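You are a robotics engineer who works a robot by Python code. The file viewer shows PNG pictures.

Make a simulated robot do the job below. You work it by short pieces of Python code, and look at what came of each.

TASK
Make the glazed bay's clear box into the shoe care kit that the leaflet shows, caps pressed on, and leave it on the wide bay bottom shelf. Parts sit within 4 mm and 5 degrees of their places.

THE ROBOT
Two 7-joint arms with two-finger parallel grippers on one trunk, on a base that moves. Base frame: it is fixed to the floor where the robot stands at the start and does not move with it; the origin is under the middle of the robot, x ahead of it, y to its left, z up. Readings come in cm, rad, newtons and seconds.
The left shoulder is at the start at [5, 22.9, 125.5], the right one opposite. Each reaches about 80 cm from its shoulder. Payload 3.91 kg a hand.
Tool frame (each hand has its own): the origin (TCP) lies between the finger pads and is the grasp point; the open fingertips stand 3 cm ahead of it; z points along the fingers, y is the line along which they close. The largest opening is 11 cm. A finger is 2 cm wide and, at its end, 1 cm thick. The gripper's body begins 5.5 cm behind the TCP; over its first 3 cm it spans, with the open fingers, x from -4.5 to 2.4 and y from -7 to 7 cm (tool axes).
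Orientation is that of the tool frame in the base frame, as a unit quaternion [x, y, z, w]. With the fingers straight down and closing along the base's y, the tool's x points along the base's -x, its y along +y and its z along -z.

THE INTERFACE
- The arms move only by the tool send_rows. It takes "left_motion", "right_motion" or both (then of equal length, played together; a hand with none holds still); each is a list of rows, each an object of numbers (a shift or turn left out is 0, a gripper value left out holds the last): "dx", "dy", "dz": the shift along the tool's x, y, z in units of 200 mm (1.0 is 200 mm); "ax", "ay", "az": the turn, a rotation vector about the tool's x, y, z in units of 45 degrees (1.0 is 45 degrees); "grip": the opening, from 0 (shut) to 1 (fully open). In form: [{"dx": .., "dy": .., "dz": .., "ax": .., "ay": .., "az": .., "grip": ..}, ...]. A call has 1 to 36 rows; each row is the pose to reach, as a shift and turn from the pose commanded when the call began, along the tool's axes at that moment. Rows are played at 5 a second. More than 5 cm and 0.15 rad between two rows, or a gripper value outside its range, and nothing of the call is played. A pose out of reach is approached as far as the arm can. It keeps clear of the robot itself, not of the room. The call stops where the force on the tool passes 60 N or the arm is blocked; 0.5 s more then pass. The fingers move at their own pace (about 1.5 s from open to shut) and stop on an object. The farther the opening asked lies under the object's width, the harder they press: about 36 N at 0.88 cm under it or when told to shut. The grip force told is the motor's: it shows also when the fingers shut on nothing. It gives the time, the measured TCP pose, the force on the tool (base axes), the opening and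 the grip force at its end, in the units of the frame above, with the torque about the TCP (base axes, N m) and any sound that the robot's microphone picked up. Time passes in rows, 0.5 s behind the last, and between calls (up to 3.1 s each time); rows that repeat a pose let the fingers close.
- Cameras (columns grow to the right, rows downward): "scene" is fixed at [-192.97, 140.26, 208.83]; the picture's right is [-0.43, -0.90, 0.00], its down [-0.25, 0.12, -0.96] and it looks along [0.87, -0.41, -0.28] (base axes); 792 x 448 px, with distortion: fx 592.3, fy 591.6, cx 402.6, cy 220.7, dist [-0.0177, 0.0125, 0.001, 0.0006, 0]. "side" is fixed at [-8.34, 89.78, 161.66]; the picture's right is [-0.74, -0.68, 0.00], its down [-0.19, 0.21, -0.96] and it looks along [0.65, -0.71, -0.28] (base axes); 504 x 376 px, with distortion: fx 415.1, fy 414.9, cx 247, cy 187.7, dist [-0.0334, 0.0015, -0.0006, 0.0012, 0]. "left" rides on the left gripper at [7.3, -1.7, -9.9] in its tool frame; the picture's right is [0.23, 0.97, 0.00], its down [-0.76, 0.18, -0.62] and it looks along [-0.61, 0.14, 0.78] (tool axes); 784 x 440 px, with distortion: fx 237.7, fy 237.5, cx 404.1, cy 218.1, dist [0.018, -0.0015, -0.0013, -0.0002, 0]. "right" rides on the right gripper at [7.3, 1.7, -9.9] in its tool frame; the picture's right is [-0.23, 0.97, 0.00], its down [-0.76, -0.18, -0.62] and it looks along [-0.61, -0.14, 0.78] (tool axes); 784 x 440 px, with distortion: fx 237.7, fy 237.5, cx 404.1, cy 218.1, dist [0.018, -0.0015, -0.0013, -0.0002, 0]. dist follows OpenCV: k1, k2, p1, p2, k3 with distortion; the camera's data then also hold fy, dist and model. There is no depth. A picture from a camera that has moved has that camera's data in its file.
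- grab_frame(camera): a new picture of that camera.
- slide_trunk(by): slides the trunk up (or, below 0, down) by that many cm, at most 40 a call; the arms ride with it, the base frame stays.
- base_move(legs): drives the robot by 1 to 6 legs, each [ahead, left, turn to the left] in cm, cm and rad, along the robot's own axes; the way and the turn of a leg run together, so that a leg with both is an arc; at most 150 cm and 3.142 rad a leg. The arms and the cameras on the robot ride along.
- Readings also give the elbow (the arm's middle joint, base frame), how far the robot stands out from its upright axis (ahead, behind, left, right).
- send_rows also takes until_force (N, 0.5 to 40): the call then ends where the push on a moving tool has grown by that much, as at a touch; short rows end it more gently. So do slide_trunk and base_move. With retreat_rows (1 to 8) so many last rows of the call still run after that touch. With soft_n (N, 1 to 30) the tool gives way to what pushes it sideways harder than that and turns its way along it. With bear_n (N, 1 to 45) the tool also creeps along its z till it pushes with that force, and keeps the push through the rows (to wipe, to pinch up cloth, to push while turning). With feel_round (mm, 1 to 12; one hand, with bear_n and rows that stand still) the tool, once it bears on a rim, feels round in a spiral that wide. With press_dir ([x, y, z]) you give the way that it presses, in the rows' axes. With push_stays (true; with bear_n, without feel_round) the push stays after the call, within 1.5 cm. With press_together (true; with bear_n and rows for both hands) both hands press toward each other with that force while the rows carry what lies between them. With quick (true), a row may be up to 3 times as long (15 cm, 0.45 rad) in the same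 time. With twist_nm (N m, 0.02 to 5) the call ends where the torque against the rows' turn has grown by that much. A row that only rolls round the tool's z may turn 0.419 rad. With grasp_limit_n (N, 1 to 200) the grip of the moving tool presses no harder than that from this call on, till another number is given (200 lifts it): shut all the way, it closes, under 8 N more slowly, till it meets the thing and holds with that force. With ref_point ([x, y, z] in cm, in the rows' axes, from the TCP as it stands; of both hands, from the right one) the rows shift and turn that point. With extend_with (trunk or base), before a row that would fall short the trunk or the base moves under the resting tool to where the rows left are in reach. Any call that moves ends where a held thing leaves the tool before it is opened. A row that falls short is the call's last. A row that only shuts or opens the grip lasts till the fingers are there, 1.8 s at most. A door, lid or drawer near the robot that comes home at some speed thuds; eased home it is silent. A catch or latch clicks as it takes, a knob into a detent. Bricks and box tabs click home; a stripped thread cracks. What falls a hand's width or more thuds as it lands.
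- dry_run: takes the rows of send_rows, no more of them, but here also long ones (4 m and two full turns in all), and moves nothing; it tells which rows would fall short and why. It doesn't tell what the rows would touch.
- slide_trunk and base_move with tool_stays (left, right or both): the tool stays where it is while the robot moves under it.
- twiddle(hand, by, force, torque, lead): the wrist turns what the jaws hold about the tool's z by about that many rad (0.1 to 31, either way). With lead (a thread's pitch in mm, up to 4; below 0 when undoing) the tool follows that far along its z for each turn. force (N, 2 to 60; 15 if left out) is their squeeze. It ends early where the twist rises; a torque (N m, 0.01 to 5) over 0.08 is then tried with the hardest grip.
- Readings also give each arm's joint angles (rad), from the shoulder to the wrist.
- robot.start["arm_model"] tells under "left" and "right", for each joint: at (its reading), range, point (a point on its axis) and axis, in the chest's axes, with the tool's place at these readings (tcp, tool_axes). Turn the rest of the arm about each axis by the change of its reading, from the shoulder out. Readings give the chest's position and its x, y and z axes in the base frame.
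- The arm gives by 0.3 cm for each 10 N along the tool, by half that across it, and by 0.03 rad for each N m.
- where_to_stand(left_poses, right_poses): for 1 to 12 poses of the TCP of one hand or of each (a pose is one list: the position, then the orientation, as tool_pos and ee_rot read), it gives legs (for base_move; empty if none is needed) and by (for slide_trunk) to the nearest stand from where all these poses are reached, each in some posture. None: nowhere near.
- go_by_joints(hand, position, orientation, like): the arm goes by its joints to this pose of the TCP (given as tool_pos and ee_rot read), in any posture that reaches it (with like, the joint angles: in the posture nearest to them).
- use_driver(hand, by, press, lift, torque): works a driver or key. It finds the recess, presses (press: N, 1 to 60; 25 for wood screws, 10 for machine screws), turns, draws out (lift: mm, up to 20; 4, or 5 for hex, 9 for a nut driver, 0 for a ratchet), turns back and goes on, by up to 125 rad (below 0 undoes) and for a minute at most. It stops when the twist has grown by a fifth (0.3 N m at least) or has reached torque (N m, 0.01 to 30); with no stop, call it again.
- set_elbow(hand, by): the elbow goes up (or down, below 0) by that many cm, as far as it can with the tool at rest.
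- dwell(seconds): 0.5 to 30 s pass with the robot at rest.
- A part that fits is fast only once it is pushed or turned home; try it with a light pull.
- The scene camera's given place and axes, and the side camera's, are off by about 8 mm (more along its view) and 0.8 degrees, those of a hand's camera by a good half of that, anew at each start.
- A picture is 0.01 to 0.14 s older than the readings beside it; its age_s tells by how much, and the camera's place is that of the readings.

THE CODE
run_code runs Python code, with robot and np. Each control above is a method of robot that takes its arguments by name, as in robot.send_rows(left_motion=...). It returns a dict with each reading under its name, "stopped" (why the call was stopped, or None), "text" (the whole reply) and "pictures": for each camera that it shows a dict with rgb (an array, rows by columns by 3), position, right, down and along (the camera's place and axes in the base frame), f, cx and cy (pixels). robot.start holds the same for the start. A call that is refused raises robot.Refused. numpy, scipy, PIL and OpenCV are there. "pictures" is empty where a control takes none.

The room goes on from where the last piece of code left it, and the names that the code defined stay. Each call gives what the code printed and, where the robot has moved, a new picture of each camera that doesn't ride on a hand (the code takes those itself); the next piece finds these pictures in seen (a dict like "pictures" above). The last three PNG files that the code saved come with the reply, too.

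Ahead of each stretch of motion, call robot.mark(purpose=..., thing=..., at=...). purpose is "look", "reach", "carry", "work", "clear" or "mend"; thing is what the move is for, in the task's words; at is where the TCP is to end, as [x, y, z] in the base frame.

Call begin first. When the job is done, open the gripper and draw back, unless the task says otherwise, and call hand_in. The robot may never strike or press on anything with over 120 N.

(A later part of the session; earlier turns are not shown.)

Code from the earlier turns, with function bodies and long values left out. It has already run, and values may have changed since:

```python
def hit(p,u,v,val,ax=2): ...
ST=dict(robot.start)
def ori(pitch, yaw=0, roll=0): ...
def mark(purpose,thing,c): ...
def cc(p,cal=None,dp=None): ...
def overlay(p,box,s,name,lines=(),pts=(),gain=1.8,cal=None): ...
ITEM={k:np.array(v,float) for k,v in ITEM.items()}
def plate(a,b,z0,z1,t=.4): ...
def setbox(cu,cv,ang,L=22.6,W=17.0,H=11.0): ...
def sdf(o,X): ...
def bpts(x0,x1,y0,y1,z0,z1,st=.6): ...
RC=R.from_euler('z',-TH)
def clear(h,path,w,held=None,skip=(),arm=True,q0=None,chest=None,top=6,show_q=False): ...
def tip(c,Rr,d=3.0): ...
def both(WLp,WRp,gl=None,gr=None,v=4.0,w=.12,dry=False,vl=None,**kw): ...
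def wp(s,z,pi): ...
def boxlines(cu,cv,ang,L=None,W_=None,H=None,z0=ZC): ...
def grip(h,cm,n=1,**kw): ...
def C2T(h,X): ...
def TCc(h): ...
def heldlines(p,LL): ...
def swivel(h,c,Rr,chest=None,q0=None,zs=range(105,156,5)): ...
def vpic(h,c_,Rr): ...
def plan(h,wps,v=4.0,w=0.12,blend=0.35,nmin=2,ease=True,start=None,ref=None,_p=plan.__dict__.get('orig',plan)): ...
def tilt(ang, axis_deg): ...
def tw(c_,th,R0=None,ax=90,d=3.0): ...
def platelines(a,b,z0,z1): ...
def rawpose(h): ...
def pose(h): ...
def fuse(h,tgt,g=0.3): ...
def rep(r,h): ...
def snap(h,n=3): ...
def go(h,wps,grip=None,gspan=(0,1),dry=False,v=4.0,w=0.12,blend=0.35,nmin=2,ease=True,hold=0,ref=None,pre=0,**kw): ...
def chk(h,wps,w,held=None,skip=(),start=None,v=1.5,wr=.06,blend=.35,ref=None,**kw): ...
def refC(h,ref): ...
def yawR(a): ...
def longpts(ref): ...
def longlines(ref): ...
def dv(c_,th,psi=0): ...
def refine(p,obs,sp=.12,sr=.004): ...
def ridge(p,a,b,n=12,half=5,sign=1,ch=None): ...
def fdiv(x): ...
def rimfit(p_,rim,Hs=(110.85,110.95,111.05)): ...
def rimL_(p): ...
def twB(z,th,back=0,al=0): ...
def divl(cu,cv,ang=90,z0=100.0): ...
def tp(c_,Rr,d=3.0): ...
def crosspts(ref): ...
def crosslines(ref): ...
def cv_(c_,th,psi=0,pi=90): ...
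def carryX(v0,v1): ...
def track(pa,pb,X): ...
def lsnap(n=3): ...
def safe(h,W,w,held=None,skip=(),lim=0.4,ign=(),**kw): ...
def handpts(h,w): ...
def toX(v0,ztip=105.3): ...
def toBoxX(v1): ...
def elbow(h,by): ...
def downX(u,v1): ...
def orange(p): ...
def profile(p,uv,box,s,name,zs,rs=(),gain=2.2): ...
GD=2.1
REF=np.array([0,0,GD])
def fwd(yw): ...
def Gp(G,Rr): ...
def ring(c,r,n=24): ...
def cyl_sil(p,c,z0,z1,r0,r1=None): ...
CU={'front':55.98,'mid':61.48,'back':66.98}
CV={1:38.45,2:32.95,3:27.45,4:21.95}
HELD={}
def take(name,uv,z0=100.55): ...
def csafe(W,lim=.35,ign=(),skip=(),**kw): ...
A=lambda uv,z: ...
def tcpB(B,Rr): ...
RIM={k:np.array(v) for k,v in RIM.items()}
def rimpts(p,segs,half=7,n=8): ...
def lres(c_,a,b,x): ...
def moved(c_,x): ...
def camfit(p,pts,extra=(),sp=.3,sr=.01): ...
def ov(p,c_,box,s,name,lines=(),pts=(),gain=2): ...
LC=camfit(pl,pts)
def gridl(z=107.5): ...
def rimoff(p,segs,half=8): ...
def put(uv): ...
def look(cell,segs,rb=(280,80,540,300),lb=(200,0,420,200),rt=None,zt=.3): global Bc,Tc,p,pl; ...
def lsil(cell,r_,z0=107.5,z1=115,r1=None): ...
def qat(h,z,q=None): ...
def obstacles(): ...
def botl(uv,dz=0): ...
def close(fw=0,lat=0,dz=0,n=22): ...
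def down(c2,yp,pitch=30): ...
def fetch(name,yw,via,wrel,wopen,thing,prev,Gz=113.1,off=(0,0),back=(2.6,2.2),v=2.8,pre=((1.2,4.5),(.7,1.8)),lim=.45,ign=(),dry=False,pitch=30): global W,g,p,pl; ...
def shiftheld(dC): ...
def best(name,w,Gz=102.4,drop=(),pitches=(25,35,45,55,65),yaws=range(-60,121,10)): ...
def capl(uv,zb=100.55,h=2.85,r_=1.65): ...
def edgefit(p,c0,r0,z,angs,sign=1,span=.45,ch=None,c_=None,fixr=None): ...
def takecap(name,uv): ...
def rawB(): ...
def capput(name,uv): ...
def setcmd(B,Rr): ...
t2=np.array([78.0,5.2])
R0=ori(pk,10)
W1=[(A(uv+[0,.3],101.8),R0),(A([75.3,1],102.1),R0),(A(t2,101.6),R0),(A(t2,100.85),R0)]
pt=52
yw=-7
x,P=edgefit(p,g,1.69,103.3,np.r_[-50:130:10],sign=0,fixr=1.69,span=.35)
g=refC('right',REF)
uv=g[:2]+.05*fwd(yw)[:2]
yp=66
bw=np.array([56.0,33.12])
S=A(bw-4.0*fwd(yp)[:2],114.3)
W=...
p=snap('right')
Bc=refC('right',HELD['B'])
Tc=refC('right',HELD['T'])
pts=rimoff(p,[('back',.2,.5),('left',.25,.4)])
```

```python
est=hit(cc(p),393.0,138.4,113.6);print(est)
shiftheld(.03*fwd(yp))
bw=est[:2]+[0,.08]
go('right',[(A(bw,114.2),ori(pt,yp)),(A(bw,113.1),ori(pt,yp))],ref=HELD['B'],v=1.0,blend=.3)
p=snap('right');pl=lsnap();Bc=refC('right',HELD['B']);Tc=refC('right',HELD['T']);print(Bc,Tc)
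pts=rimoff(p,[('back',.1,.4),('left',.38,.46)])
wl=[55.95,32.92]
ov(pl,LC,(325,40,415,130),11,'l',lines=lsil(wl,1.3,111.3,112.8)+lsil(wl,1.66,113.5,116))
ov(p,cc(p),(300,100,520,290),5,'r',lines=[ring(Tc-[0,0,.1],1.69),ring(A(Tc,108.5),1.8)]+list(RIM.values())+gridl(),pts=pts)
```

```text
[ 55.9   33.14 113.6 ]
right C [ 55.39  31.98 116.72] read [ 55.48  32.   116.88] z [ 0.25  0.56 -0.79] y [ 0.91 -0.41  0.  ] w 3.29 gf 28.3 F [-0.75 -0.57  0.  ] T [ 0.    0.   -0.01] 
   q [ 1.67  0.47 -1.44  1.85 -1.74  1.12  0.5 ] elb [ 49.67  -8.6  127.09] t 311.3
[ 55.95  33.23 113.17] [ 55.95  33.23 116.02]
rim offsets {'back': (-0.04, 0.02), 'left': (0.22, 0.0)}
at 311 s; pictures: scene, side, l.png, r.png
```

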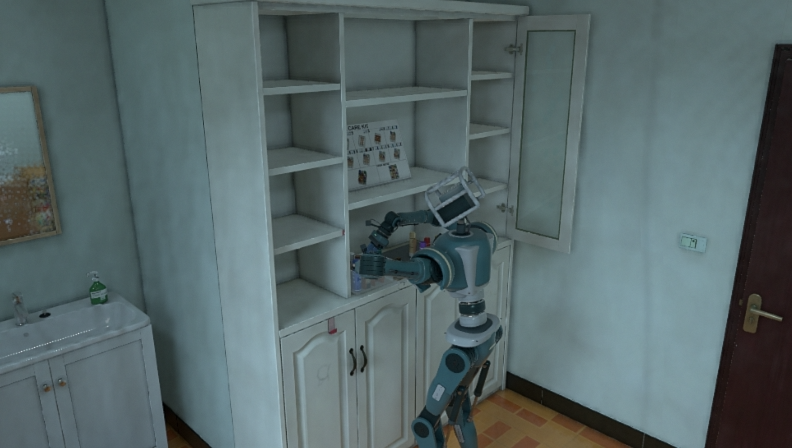

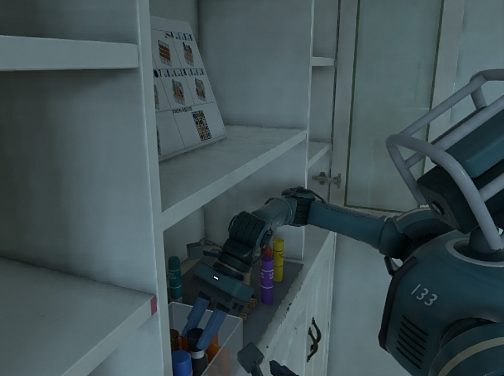

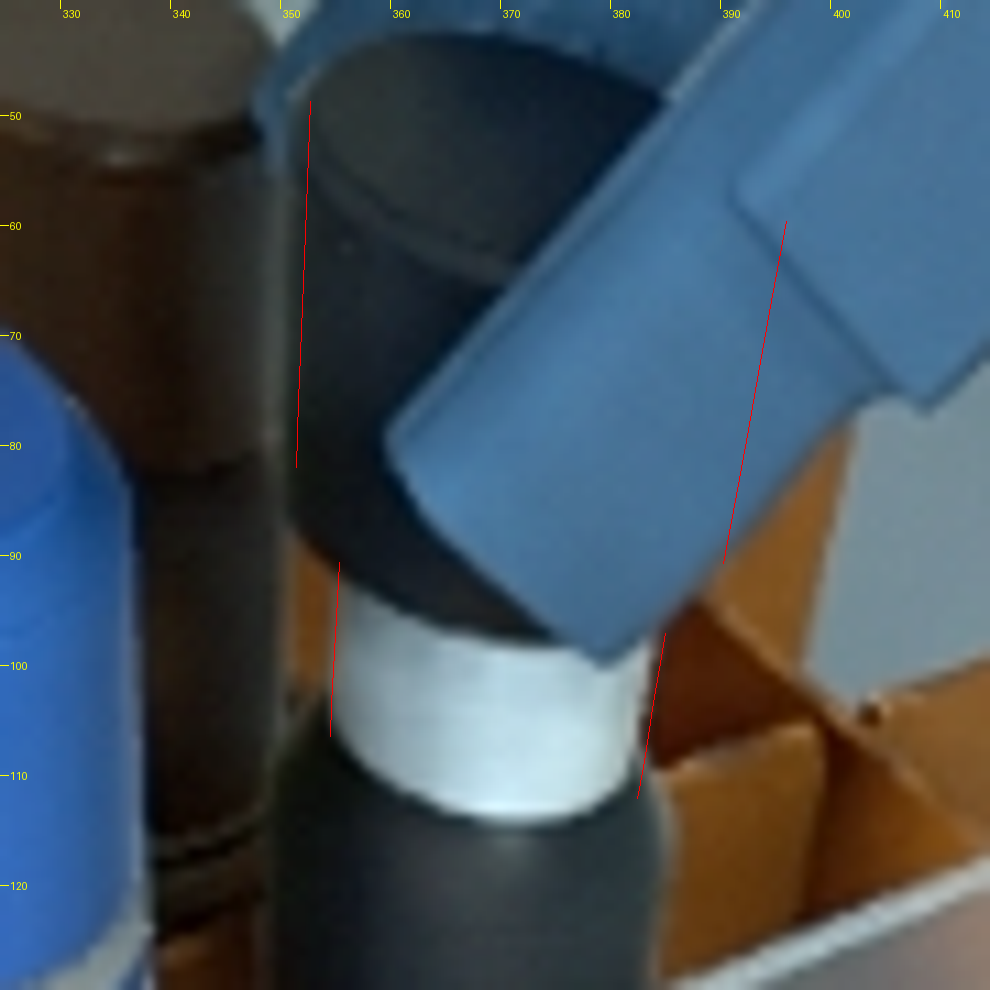

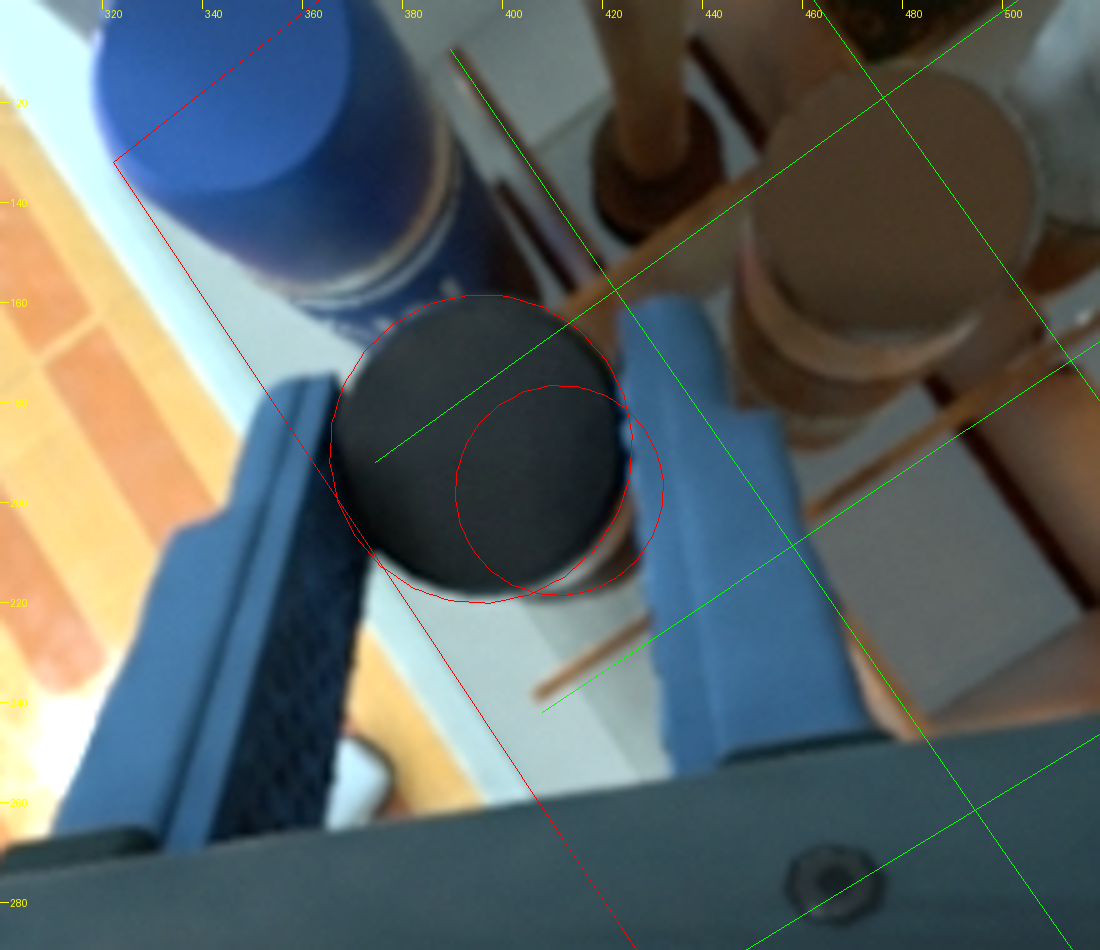

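```python
bw=Bc[:2]+[.02,-.07];bp=A(bw+[.04,.06],110.15)
mark('work','black cap',tcpB(A(bw,111.2),ori(pt,yp)))
r=go('right',[(A(bw,112.85),ori(pt,yp)),(A(bw,111.2),ori(pt,yp)),(bp,ori(pt,yp))],ref=HELD['B'],v=.28,ease=False,until_force=22,hold=1)
print(r['stopped'],rawB())
p=snap('right');pl=lsnap()
ov(pl,LC,(325,40,415,130),11,'l',lines=lsil(wl,1.3,111.3,112.8))
```

```text
(pose taken from the reading)
right C [ 55.25  31.82 114.82] read [ 55.25  31.82 114.82] z [ 0.26  0.57 -0.78] y [ 0.91 -0.41  0.01] w 3.29 gf 28.7 F [-0.7  -1.02 18.8 ] T [0.   0.   0.02] 
   q [ 1.64  0.49 -1.47  1.87 -1.79  1.07  0.52] elb [ 49.5   -8.71 125.99] t 313.9
  >> heard: snap
None [ 55.85  33.11 111.29]
at 314 s; pictures: scene, side, l.png
```

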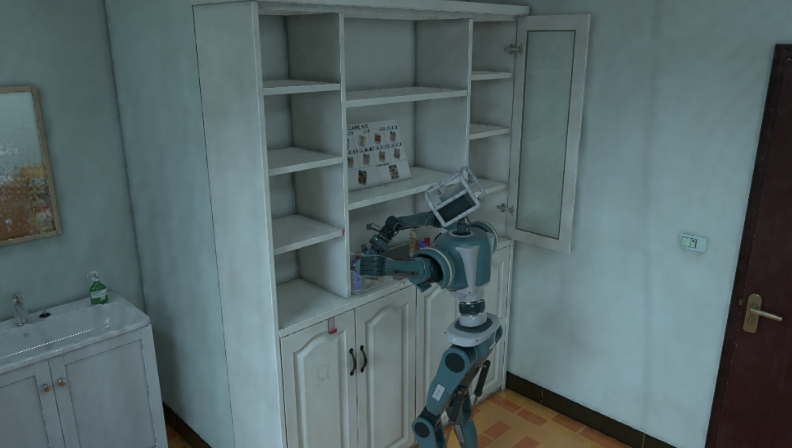

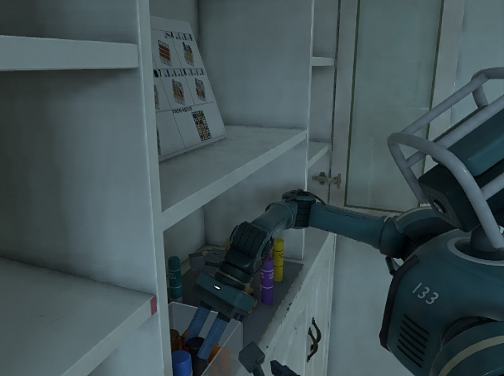

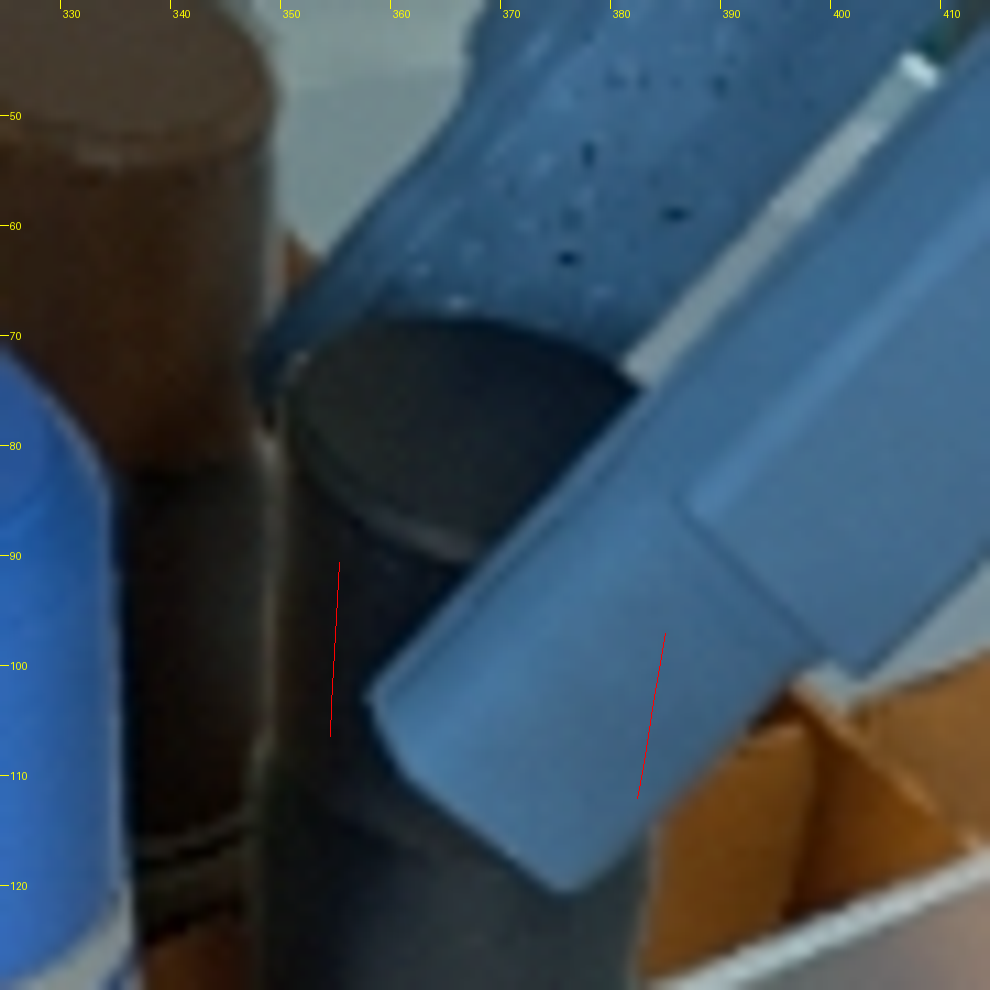

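```python
setcmd(bp,ori(pt,yp));capput('capK',[55.97,32.93])
rel=A(bw,111.3);st=(tcpB(rel,ori(pt,yp)),ori(pt,yp));g=st[0]+GD*(RC*st[1]).as_matrix()[:,2]
ITEM['purple'][3]=1.45;yw=32;G=A(ITEM['purple'][:2]+[.1,0],112.95)
W=[(g-1.6*fwd(yp)+[0,0,2.8],ori(pt,yp)),(A([54.5,13],117.6),ori(40,56)),(G-1.2*fwd(yw)+[0,.8,4.3],ori(31,yw+5)),(G-.7*fwd(yw)+[0,0,1.6],ori(30,yw)),(G,ori(30,yw))]
safe('right',W[:1],4.1,ref=REF,lim=.25,start=st)
safe('right',W,4.4,ref=REF,lim=.5,start=st,ign=('finger-capB','finger-capK','finger-black','finger-box0','finger-brown'))
mark('clear','black cap',Gp(*W[0]))
go('right',[st],grip=4.1,gspan=(.99,1),hold=1,nmin=2,ease=False,v=.6)
mark('reach','purple tube',Gp(*W[-1]))
go('right',W,grip=4.45,gspan=(.3,1),ref=REF,v=3.0)
g=refC('right',REF);print(g);p=snap('right');pl=lsnap()
overlay(p,(300,100,520,290),5,'r',lines=[ring(A(g,113.25),1.42)]+cyl_sil(p,g,100.9,113.25,1.42),gain=2)
ov(pl,LC,(250,0,430,200),5,'l',lines=sum([lsil([u_,CV[2]],1.7,111.3,114)+lsil([u_,CV[2]],1.8,104,110.3) for u_ in CU.values()],[]))
```

```text
clear: finger-capK 0.3@0, finger-black_n 0.7@0, finger-capB 0.7@0, finger-black_t 0.9@0, finger-black_s 1.3@0, finger-brown_t 1.4@0, finger-brown_n 1.4@0, finger-box0 1.5@0, finger-black 1.7@0, finger-blue 2.0@0, finger-brown_s 2.2@0, finger-brown 2.4@0 | ik 0.00 [ 1.69  0.52 -1.43  1.89 -1.71  1.13  0.49]
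 | ik 0.00 [ 1.69  0.52 -1.43  1.89 -1.71  1.13  0.49]
  clear: finger-capK 0.4@0, finger-capB 0.6@0, finger-purple 0.7@29, finger-black_n 0.8@0, finger-red 0.9@30, finger-black_t 1.1@0, finger-brown_t 1.3@0, finger-brown_n 1.4@0, finger-black_s 1.5@0, finger-box0 1.6@0, finger-black 1.8@0, finger-blue 2.1@0 | ik 0.00 [ 1.55  1.91 -1.58  2.46 -1.94  0.54  0.41]
 | ik 0.00 [ 1.55  1.91 -1.58  2.46 -1.94  0.54  0.41]
right C [ 55.4   31.9  114.82] read [ 55.37  31.87 114.77] z [ 0.25  0.56 -0.79] y [ 0.91 -0.41 -0.  ] w 4.09 gf 0.1 F [ 0.27  0.43 -0.7 ] T [0. 0. 0.] 
   q [ 1.64  0.48 -1.47  1.86 -1.77  1.09  0.51] elb [ 49.4   -8.64 126.12] t 314.9
right C [ 54.2   -5.22 114.01] read [ 54.26  -5.19 114.04] z [ 0.73  0.46 -0.5 ] y [ 0.53 -0.85 -0.  ] w 4.39 gf 0.1 F [ 0.46 -0.49 -0.8 ] T [-0.01 -0.04  0.  ] 
   q [ 1.48  1.92 -1.5   2.46 -1.91  0.53  0.41] elb [ 17.13 -33.39 124.25] t 318.6
[ 55.74  -4.26 112.96]
at 319 s; pictures: scene, side, r.png, l.png
```

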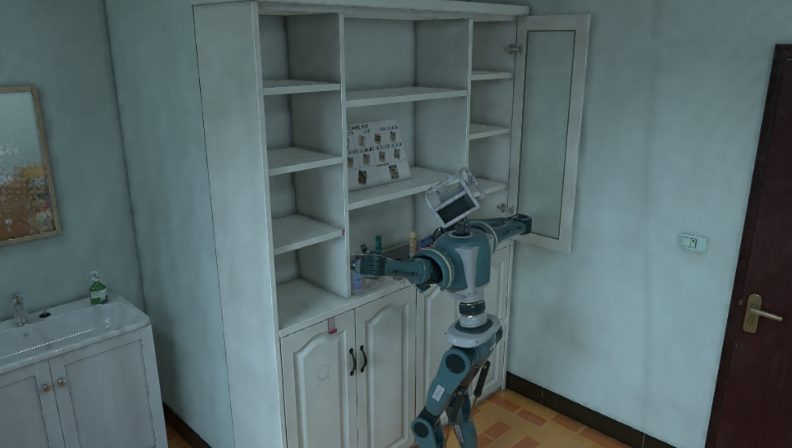

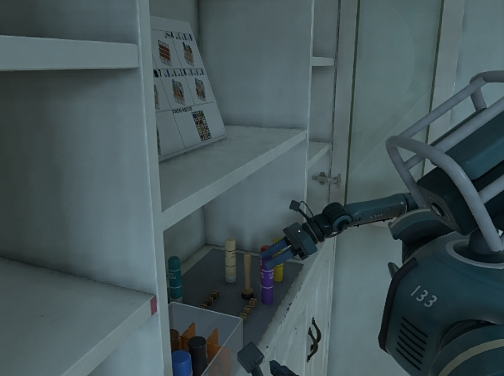

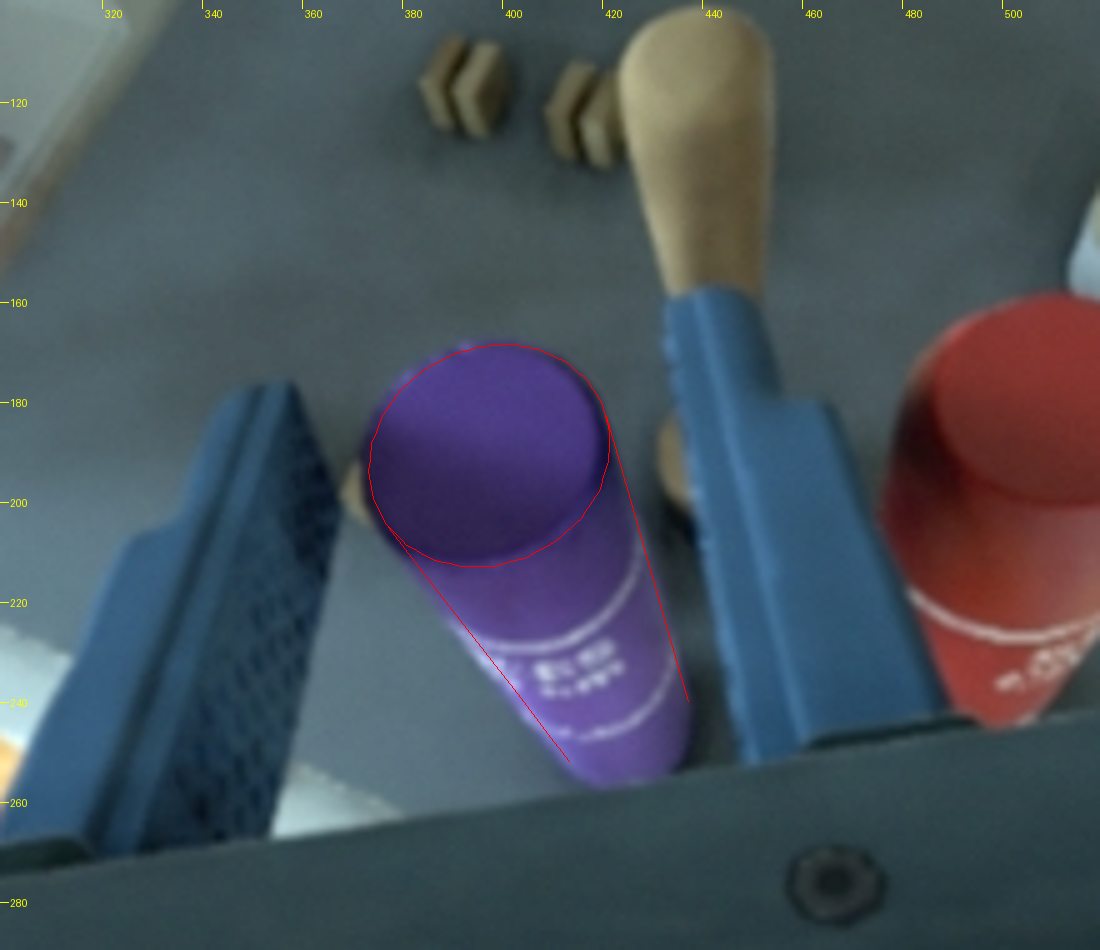

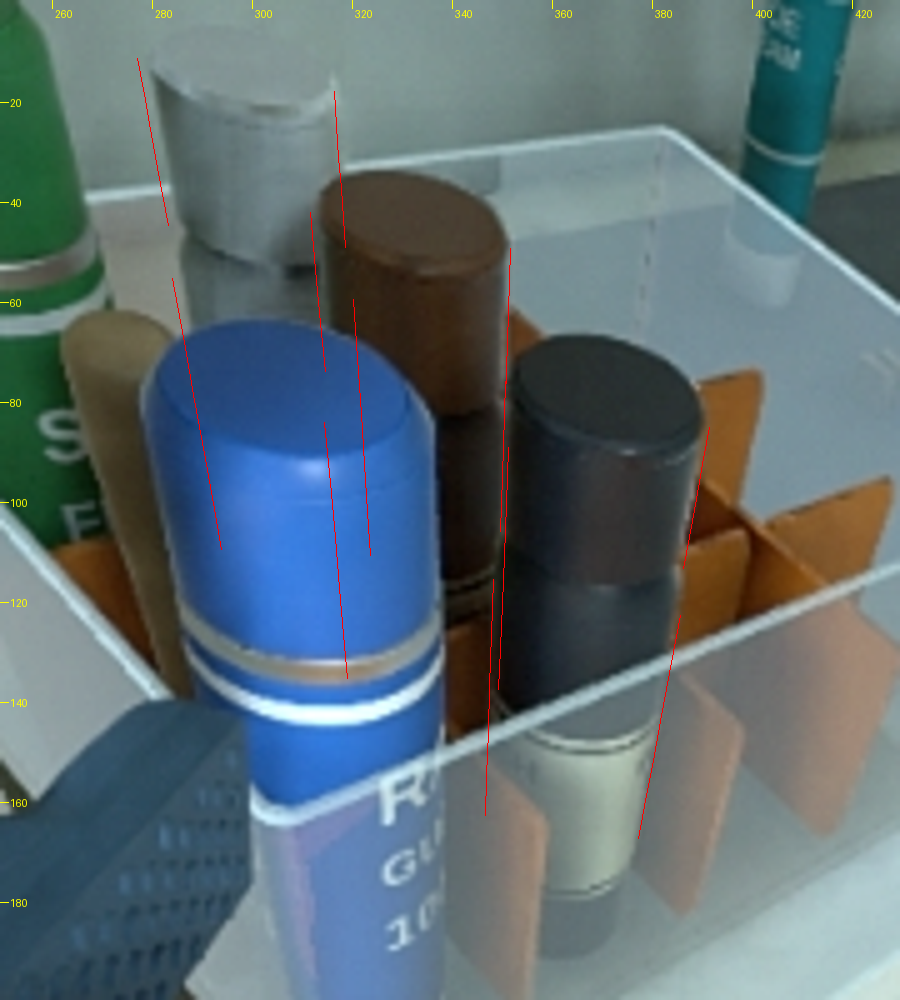

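```python
grip('right',0,grasp_limit_n=22)
assert 2.65<ST['right_width']<3.0
p=snap('right');g=refC('right',REF);uv=g[:2]+.02*fwd(32)[:2]
overlay(p,(330,130,470,280),5,'r2',lines=[ring(A(uv,113.25),1.42)]+cyl_sil(p,uv,100.9,113.25,1.42),gain=2)
ITEM['purple'][2]=113.25;take('purple',uv);cell=np.array([CU['back'],CV[3]]);c=cell+[0,.27];yp=74
def tail(c,yp): return [(A(c+[0,-.2],109.5),ori(29.5,yp)),(A(c,106),ori(30,yp)),(A(c,100.8),ori(30,yp))]
W=[(A(uv+[0,.3],104),ori(29,34)),(A([58.5,4],109),ori(23,50)),(A([64,14],112.4),ori(17,68)),(A([66.4,21.5],112.3),ori(18,yp)),(A([66.9,25.8],111.2),ori(23,yp))]+tail(c,yp)
csafe(W,lim=.5)
mark('carry','purple tube',tcpB(A(c,100.1),ori(30,yp)))
go('right',W,ref=HELD['B'],v=2.3,w=.09)
look(cell,[('back',.45,.6),('left',.38,.5)],rb=(240,50,540,300),lb=(290,0,490,180),rt=1.42,zt=0)
```

```text
right C [ 54.2   -5.22 114.01] read [ 54.17  -5.29 114.08] z [ 0.73  0.46 -0.5 ] y [ 0.53 -0.85 -0.  ] w 2.81 gf 21.2 F [-0.32 -0.84 -0.2 ] T [-0.01  0.    0.  ] 
   q [ 1.48  1.92 -1.5   2.46 -1.9   0.53  0.4 ] elb [ 17.13 -33.39 124.25] t 319.8
  clear: held-mat 0.8@0, held-counter 0.8@34, held-hold58_-1 0.9@0, held-X2 0.9@33, finger-box2 1.0@34, cam-shelf 1.1@22, held-box1 1.1@21, held-box2 1.1@31, held-X3 1.3@29, held-LA 1.3@33, finger-red 1.8@0, finger-capW 2.1@33 | ik 0.00 [ 1.58  0.74 -1.57  1.64 -1.28  0.55 -0.33]
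 | ik 0.00 [ 1.58  0.74 -1.57  1.64 -1.28  0.55 -0.33]
right C [ 66.43  25.97 114.28] read [ 66.34  25.98 114.31] z [ 0.24  0.83 -0.5 ] y [ 0.96 -0.28  0.  ] w 2.81 gf 20.9 F [-0.73  0.91 -0.4 ] T [-0.01 -0.02 -0.01] 
   q [ 1.61  0.74 -1.62  1.65 -1.26  0.52 -0.34] elb [ 47.14 -16.1  124.43] t 324.8
B [ 66.96  27.74 100.82] T [ 66.94  27.74 113.52]
rim offsets {'back': (0.02, 0.28), 'left': (0.8, 0.67)}
at 325 s; pictures: scene, side, r2.png, r.png, l.png
```

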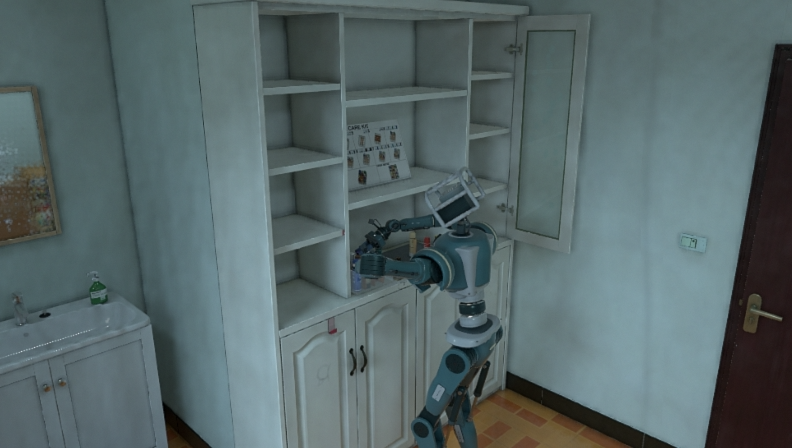

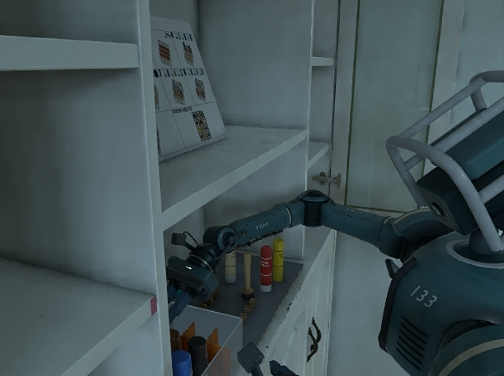

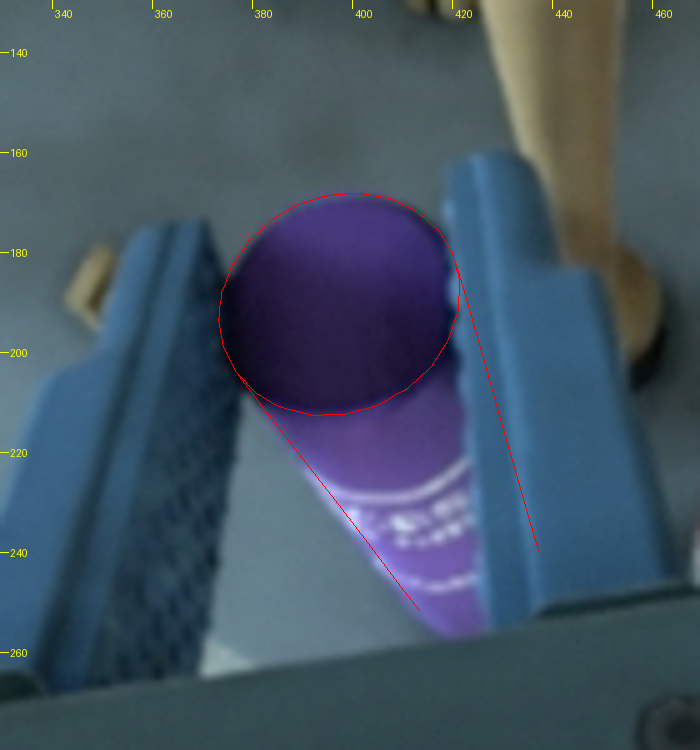

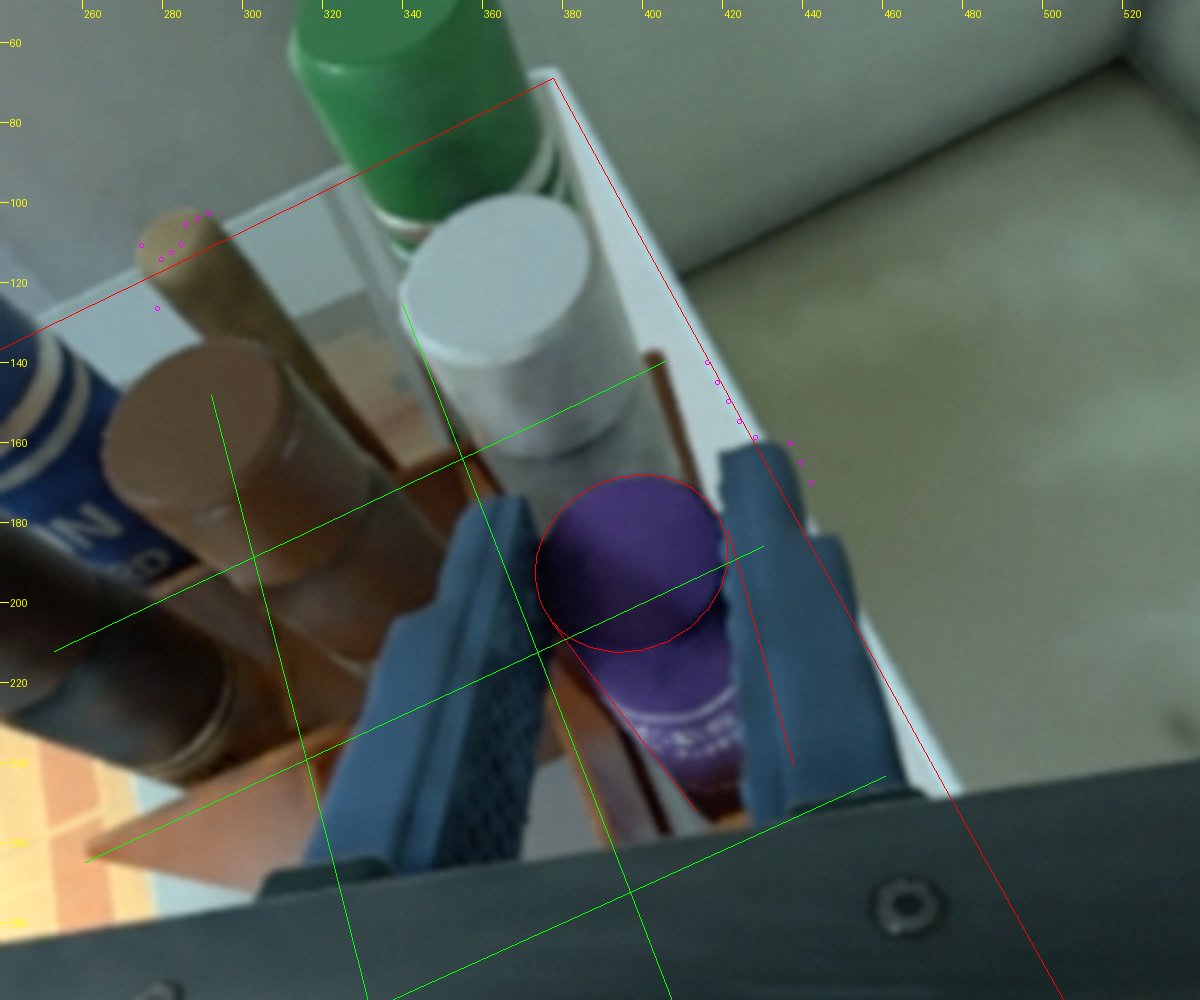

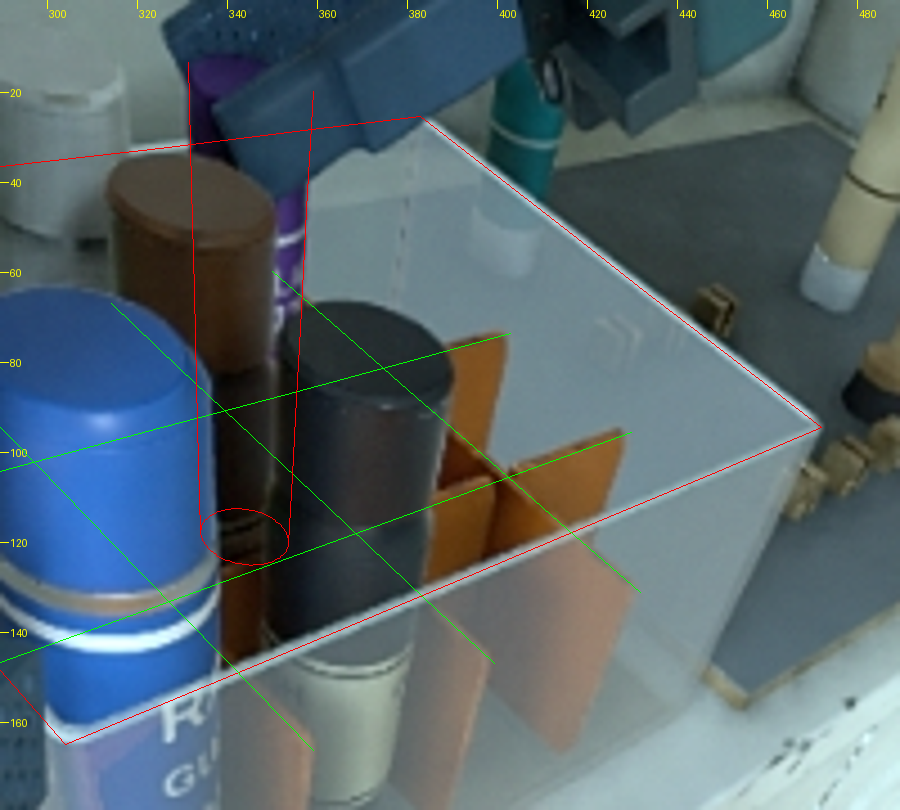

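```python
def setdown(c2,yp):
    r=go('right',[(A(c2,100.5),ori(30,yp)),(A(c2,99.75),ori(30,yp))],ref=HELD['B'],v=.3,ease=False,until_force=2.5)
    b=refC('right',HELD['B']);print('B',b);assert r['stopped'] and 99.85<b[2]<100.4,'no touch'
setdown([66.98,27.69],yp)
put(cell)
fetch('yellow',14,[(A([62,12],117.3),ori(30,66)),(A([57.5,-5],118),ori(30,42))],3.7,4.5,'yellow tube','purple tube',Gz=112.95,back=(2.4,2.2),pre=((1.6,4.3),(.9,1.6)),v=3.2,lim=.45,ign=('finger-box2',))
overlay(p,(300,100,520,290),5,'r',lines=[ring(A(g,113.25),1.42)]+cyl_sil(p,g,100.9,113.25,1.42),gain=2)
ov(pl,LC,(290,0,490,180),5,'l',lines=lsil(cell,1.42,107,112.8)+list(RIM.values()))
```

```text
right C [ 66.48  25.95 113.67] read [ 66.52  26.   113.68] z [ 0.24  0.83 -0.5 ] y [ 0.96 -0.28  0.  ] w 2.81 gf 20.5 F [-0.18  1.24  0.7 ] T [-0.02 -0.02 -0.02] 
   q [ 1.59  0.74 -1.62  1.65 -1.26  0.52 -0.35] elb [ 47.06 -16.3  124.2 ] t 326.3
  >> stopped in row 4 (right hand): the force on the tool changed by as much as was asked; the commanded pose now lies on the row's line, as far along as the tool got
B [ 67.01  27.73 100.21]
  clear: finger-purple 0.3@0, finger-box2 0.8@0, ctrl-box1 2.2@0, finger-capW 2.6@0, finger-capB 3.0@0, finger-white_n 3.1@0, finger-white_t 3.3@0, finger-brown_n 3.5@0, finger-white_s 3.5@0, finger-white 3.6@0, finger-brown_t 3.7@0, finger-brown 3.7@0 | ik 0.00 [ 1.63  0.81 -1.59  1.7  -1.22  0.57 -0.36]
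 | ik 0.00 [ 1.63  0.81 -1.59  1.7  -1.22  0.57 -0.36]
  clear: finger-purple 0.7@0, finger-yellow 0.8@36, finger-box2 0.9@0, finger-red 1.8@36, ctrl-box1 2.2@0, finger-capW 2.7@0, finger-capB 2.7@0, finger-brush2 3.1@21, finger-brown_n 3.2@0, finger-white_n 3.2@0, finger-brown_t 3.4@0, finger-white_t 3.4@0 | ik 0.00 [ 1.71  2.11 -1.66  2.34 -1.9   0.63  0.35]
 | ik 0.00 [ 1.71  2.11 -1.66  2.34 -1.9   0.63  0.35]
right C [ 66.48  25.95 113.67] read [ 66.54  26.01 113.7 ] z [ 0.24  0.83 -0.5 ] y [ 0.96 -0.28  0.  ] w 3.74 gf 0.0 F [0.23 1.19 0.2 ] T [0.01 0.04 0.02] 
   q [ 1.6   0.73 -1.62  1.64 -1.25  0.53 -0.34] elb [ 47.28 -15.7  124.12] t 326.8
right C [ 55.24 -17.06 114.01] read [ 55.38 -17.1  114.03] z [ 0.84  0.21 -0.5 ] y [ 0.24 -0.97  0.  ] w 4.5 gf 0.0 F [ 0.34 -0.23 -0.4 ] T [-0.    0.02  0.02] 
   q [ 1.71  2.1  -1.67  2.33 -1.9   0.61  0.34] elb [ 11.42 -32.24 121.85] t 331.0
[ 57.01 -16.61 112.96]
at 331 s; pictures: scene, side, r.png, l.png
```

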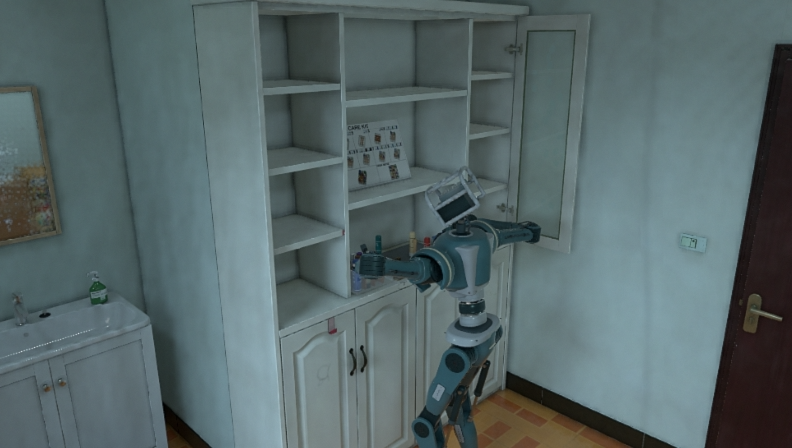

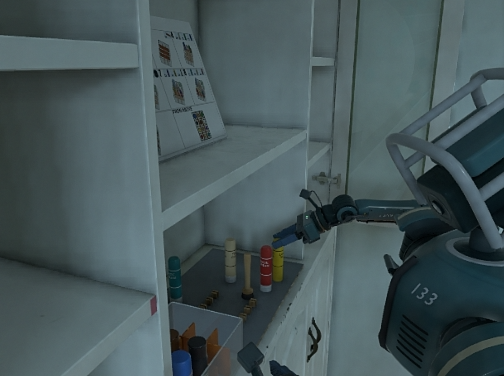

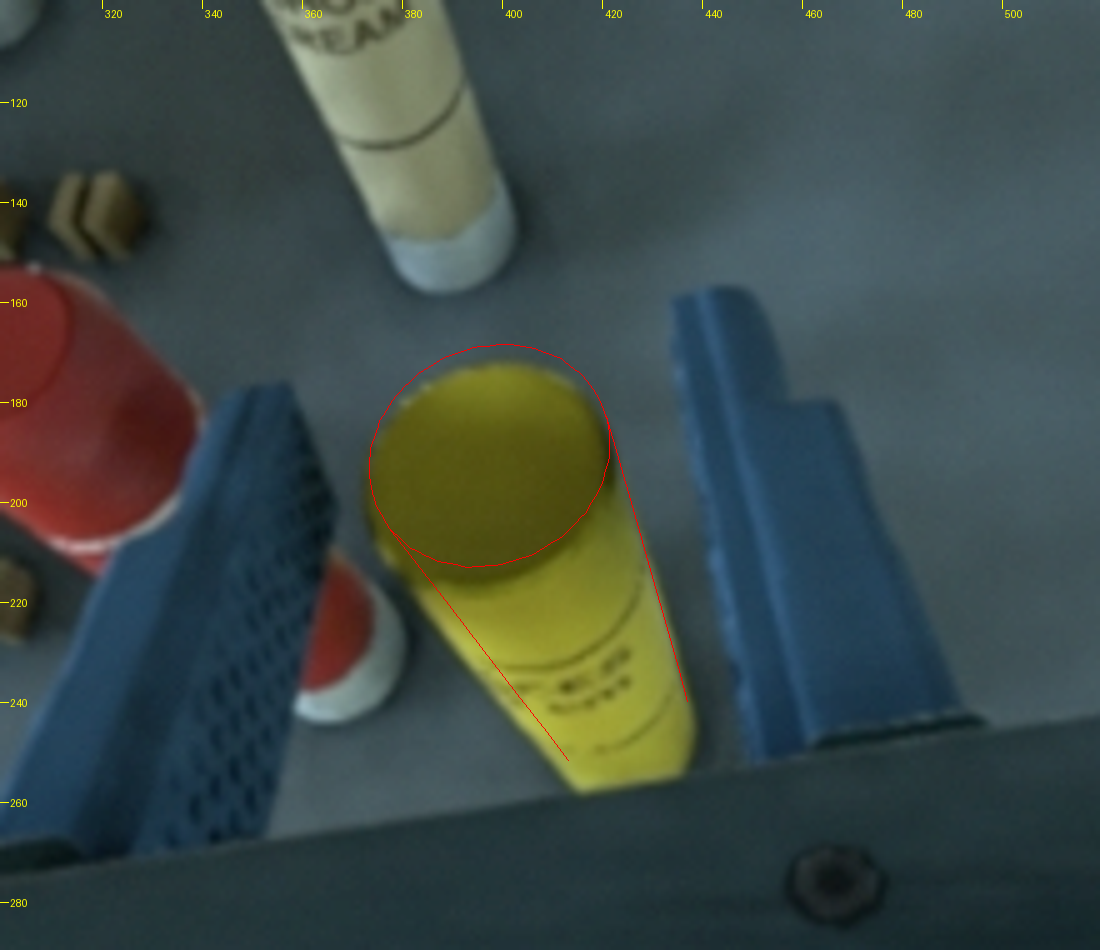

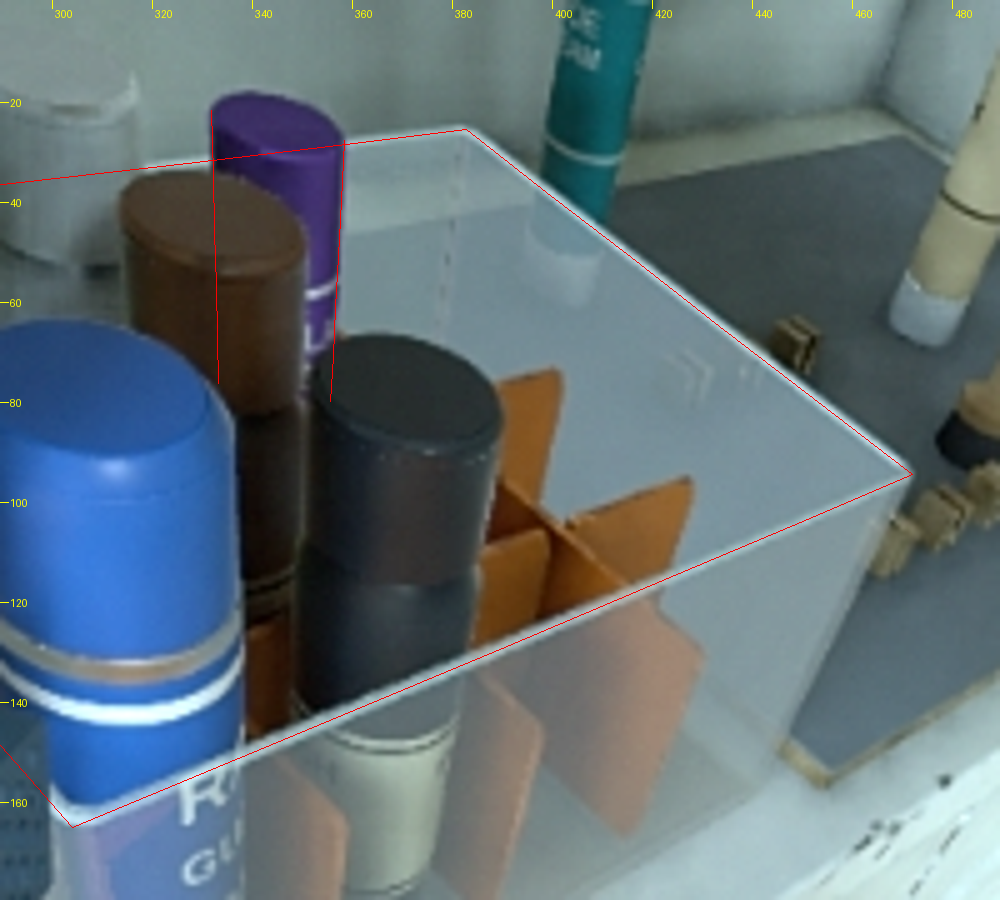

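```python
grip('right',0,grasp_limit_n=22)
assert 2.65<ST['right_width']<3.0
p=snap('right');g=refC('right',REF);uv=g[:2]-.24*fwd(14)[:2]
overlay(p,(330,130,470,280),5,'r2',lines=[ring(A(uv,113.25),1.42)]+cyl_sil(p,uv,100.9,113.25,1.42),gain=2)
ITEM['yellow'][2]=113.25;take('yellow',uv);cell=np.array([CU['front'],CV[3]]);c=cell+[0,.27];yp=66
W=[(A(uv+[-.2,0],103),ori(29.5,15)),(A([52.6,-12],106.5),ori(27,30)),(A([53,0],110),ori(22,52)),(A([55,14],112.4),ori(17,65)),(A([55.8,21.5],112.3),ori(18,yp)),(A([55.95,25.8],111.2),ori(23,yp))]+tail(c,yp)
csafe(W,lim=.5)
mark('carry','yellow tube',tcpB(A(c,100.1),ori(30,yp)))
go('right',W,ref=HELD['B'],v=2.4,w=.09)
look(cell,[('back',.1,.35)],rb=(300,40,620,300),lb=(300,0,500,200),rt=1.42,zt=0)
```

```text
right C [ 55.24 -17.06 114.01] read [ 55.37 -17.07 114.07] z [ 0.84  0.21 -0.5 ] y [ 0.24 -0.97  0.  ] w 2.8 gf 19.8 F [-0.06  0.13  0.1 ] T [-0.02 -0.   -0.03] 
   q [ 1.7   2.1  -1.64  2.34 -1.89  0.64  0.35] elb [ 11.44 -32.42 121.42] t 332.2
  clear: held-mat 0.8@0, held-counter 0.8@41, held-X2 0.9@38, held-LB 1.0@40, held-box1 1.1@29, finger-box0 1.2@41, cam-shelf 1.2@31, held-box0 1.2@32, held-X3 1.3@36, finger-capK 1.5@40, held-black 2.0@38, held-capK 2.1@38 | ik 0.00 [ 1.7   0.83 -1.7   2.16 -2.15  0.57  0.75]
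 | ik 0.00 [ 1.7   0.83 -1.7   2.16 -2.15  0.57  0.75]
right C [ 55.34  26.3  114.25] read [ 55.34  26.36 114.23] z [ 0.35  0.79 -0.5 ] y [ 0.91 -0.41  0.  ] w 2.8 gf 19.5 F [-0.62 -0.52  0.7 ] T [-0.03  0.01 -0.01] 
   q [ 1.68  0.83 -1.69  2.16 -2.16  0.57  0.74] elb [ 45.4  -18.76 125.97] t 338.0
B [ 55.97  27.74 100.79] T [ 55.98  27.74 113.49]
rim offsets {'back': (0.11, 0.0)}
at 338 s; pictures: scene, side, r2.png, r.png, l.png
```

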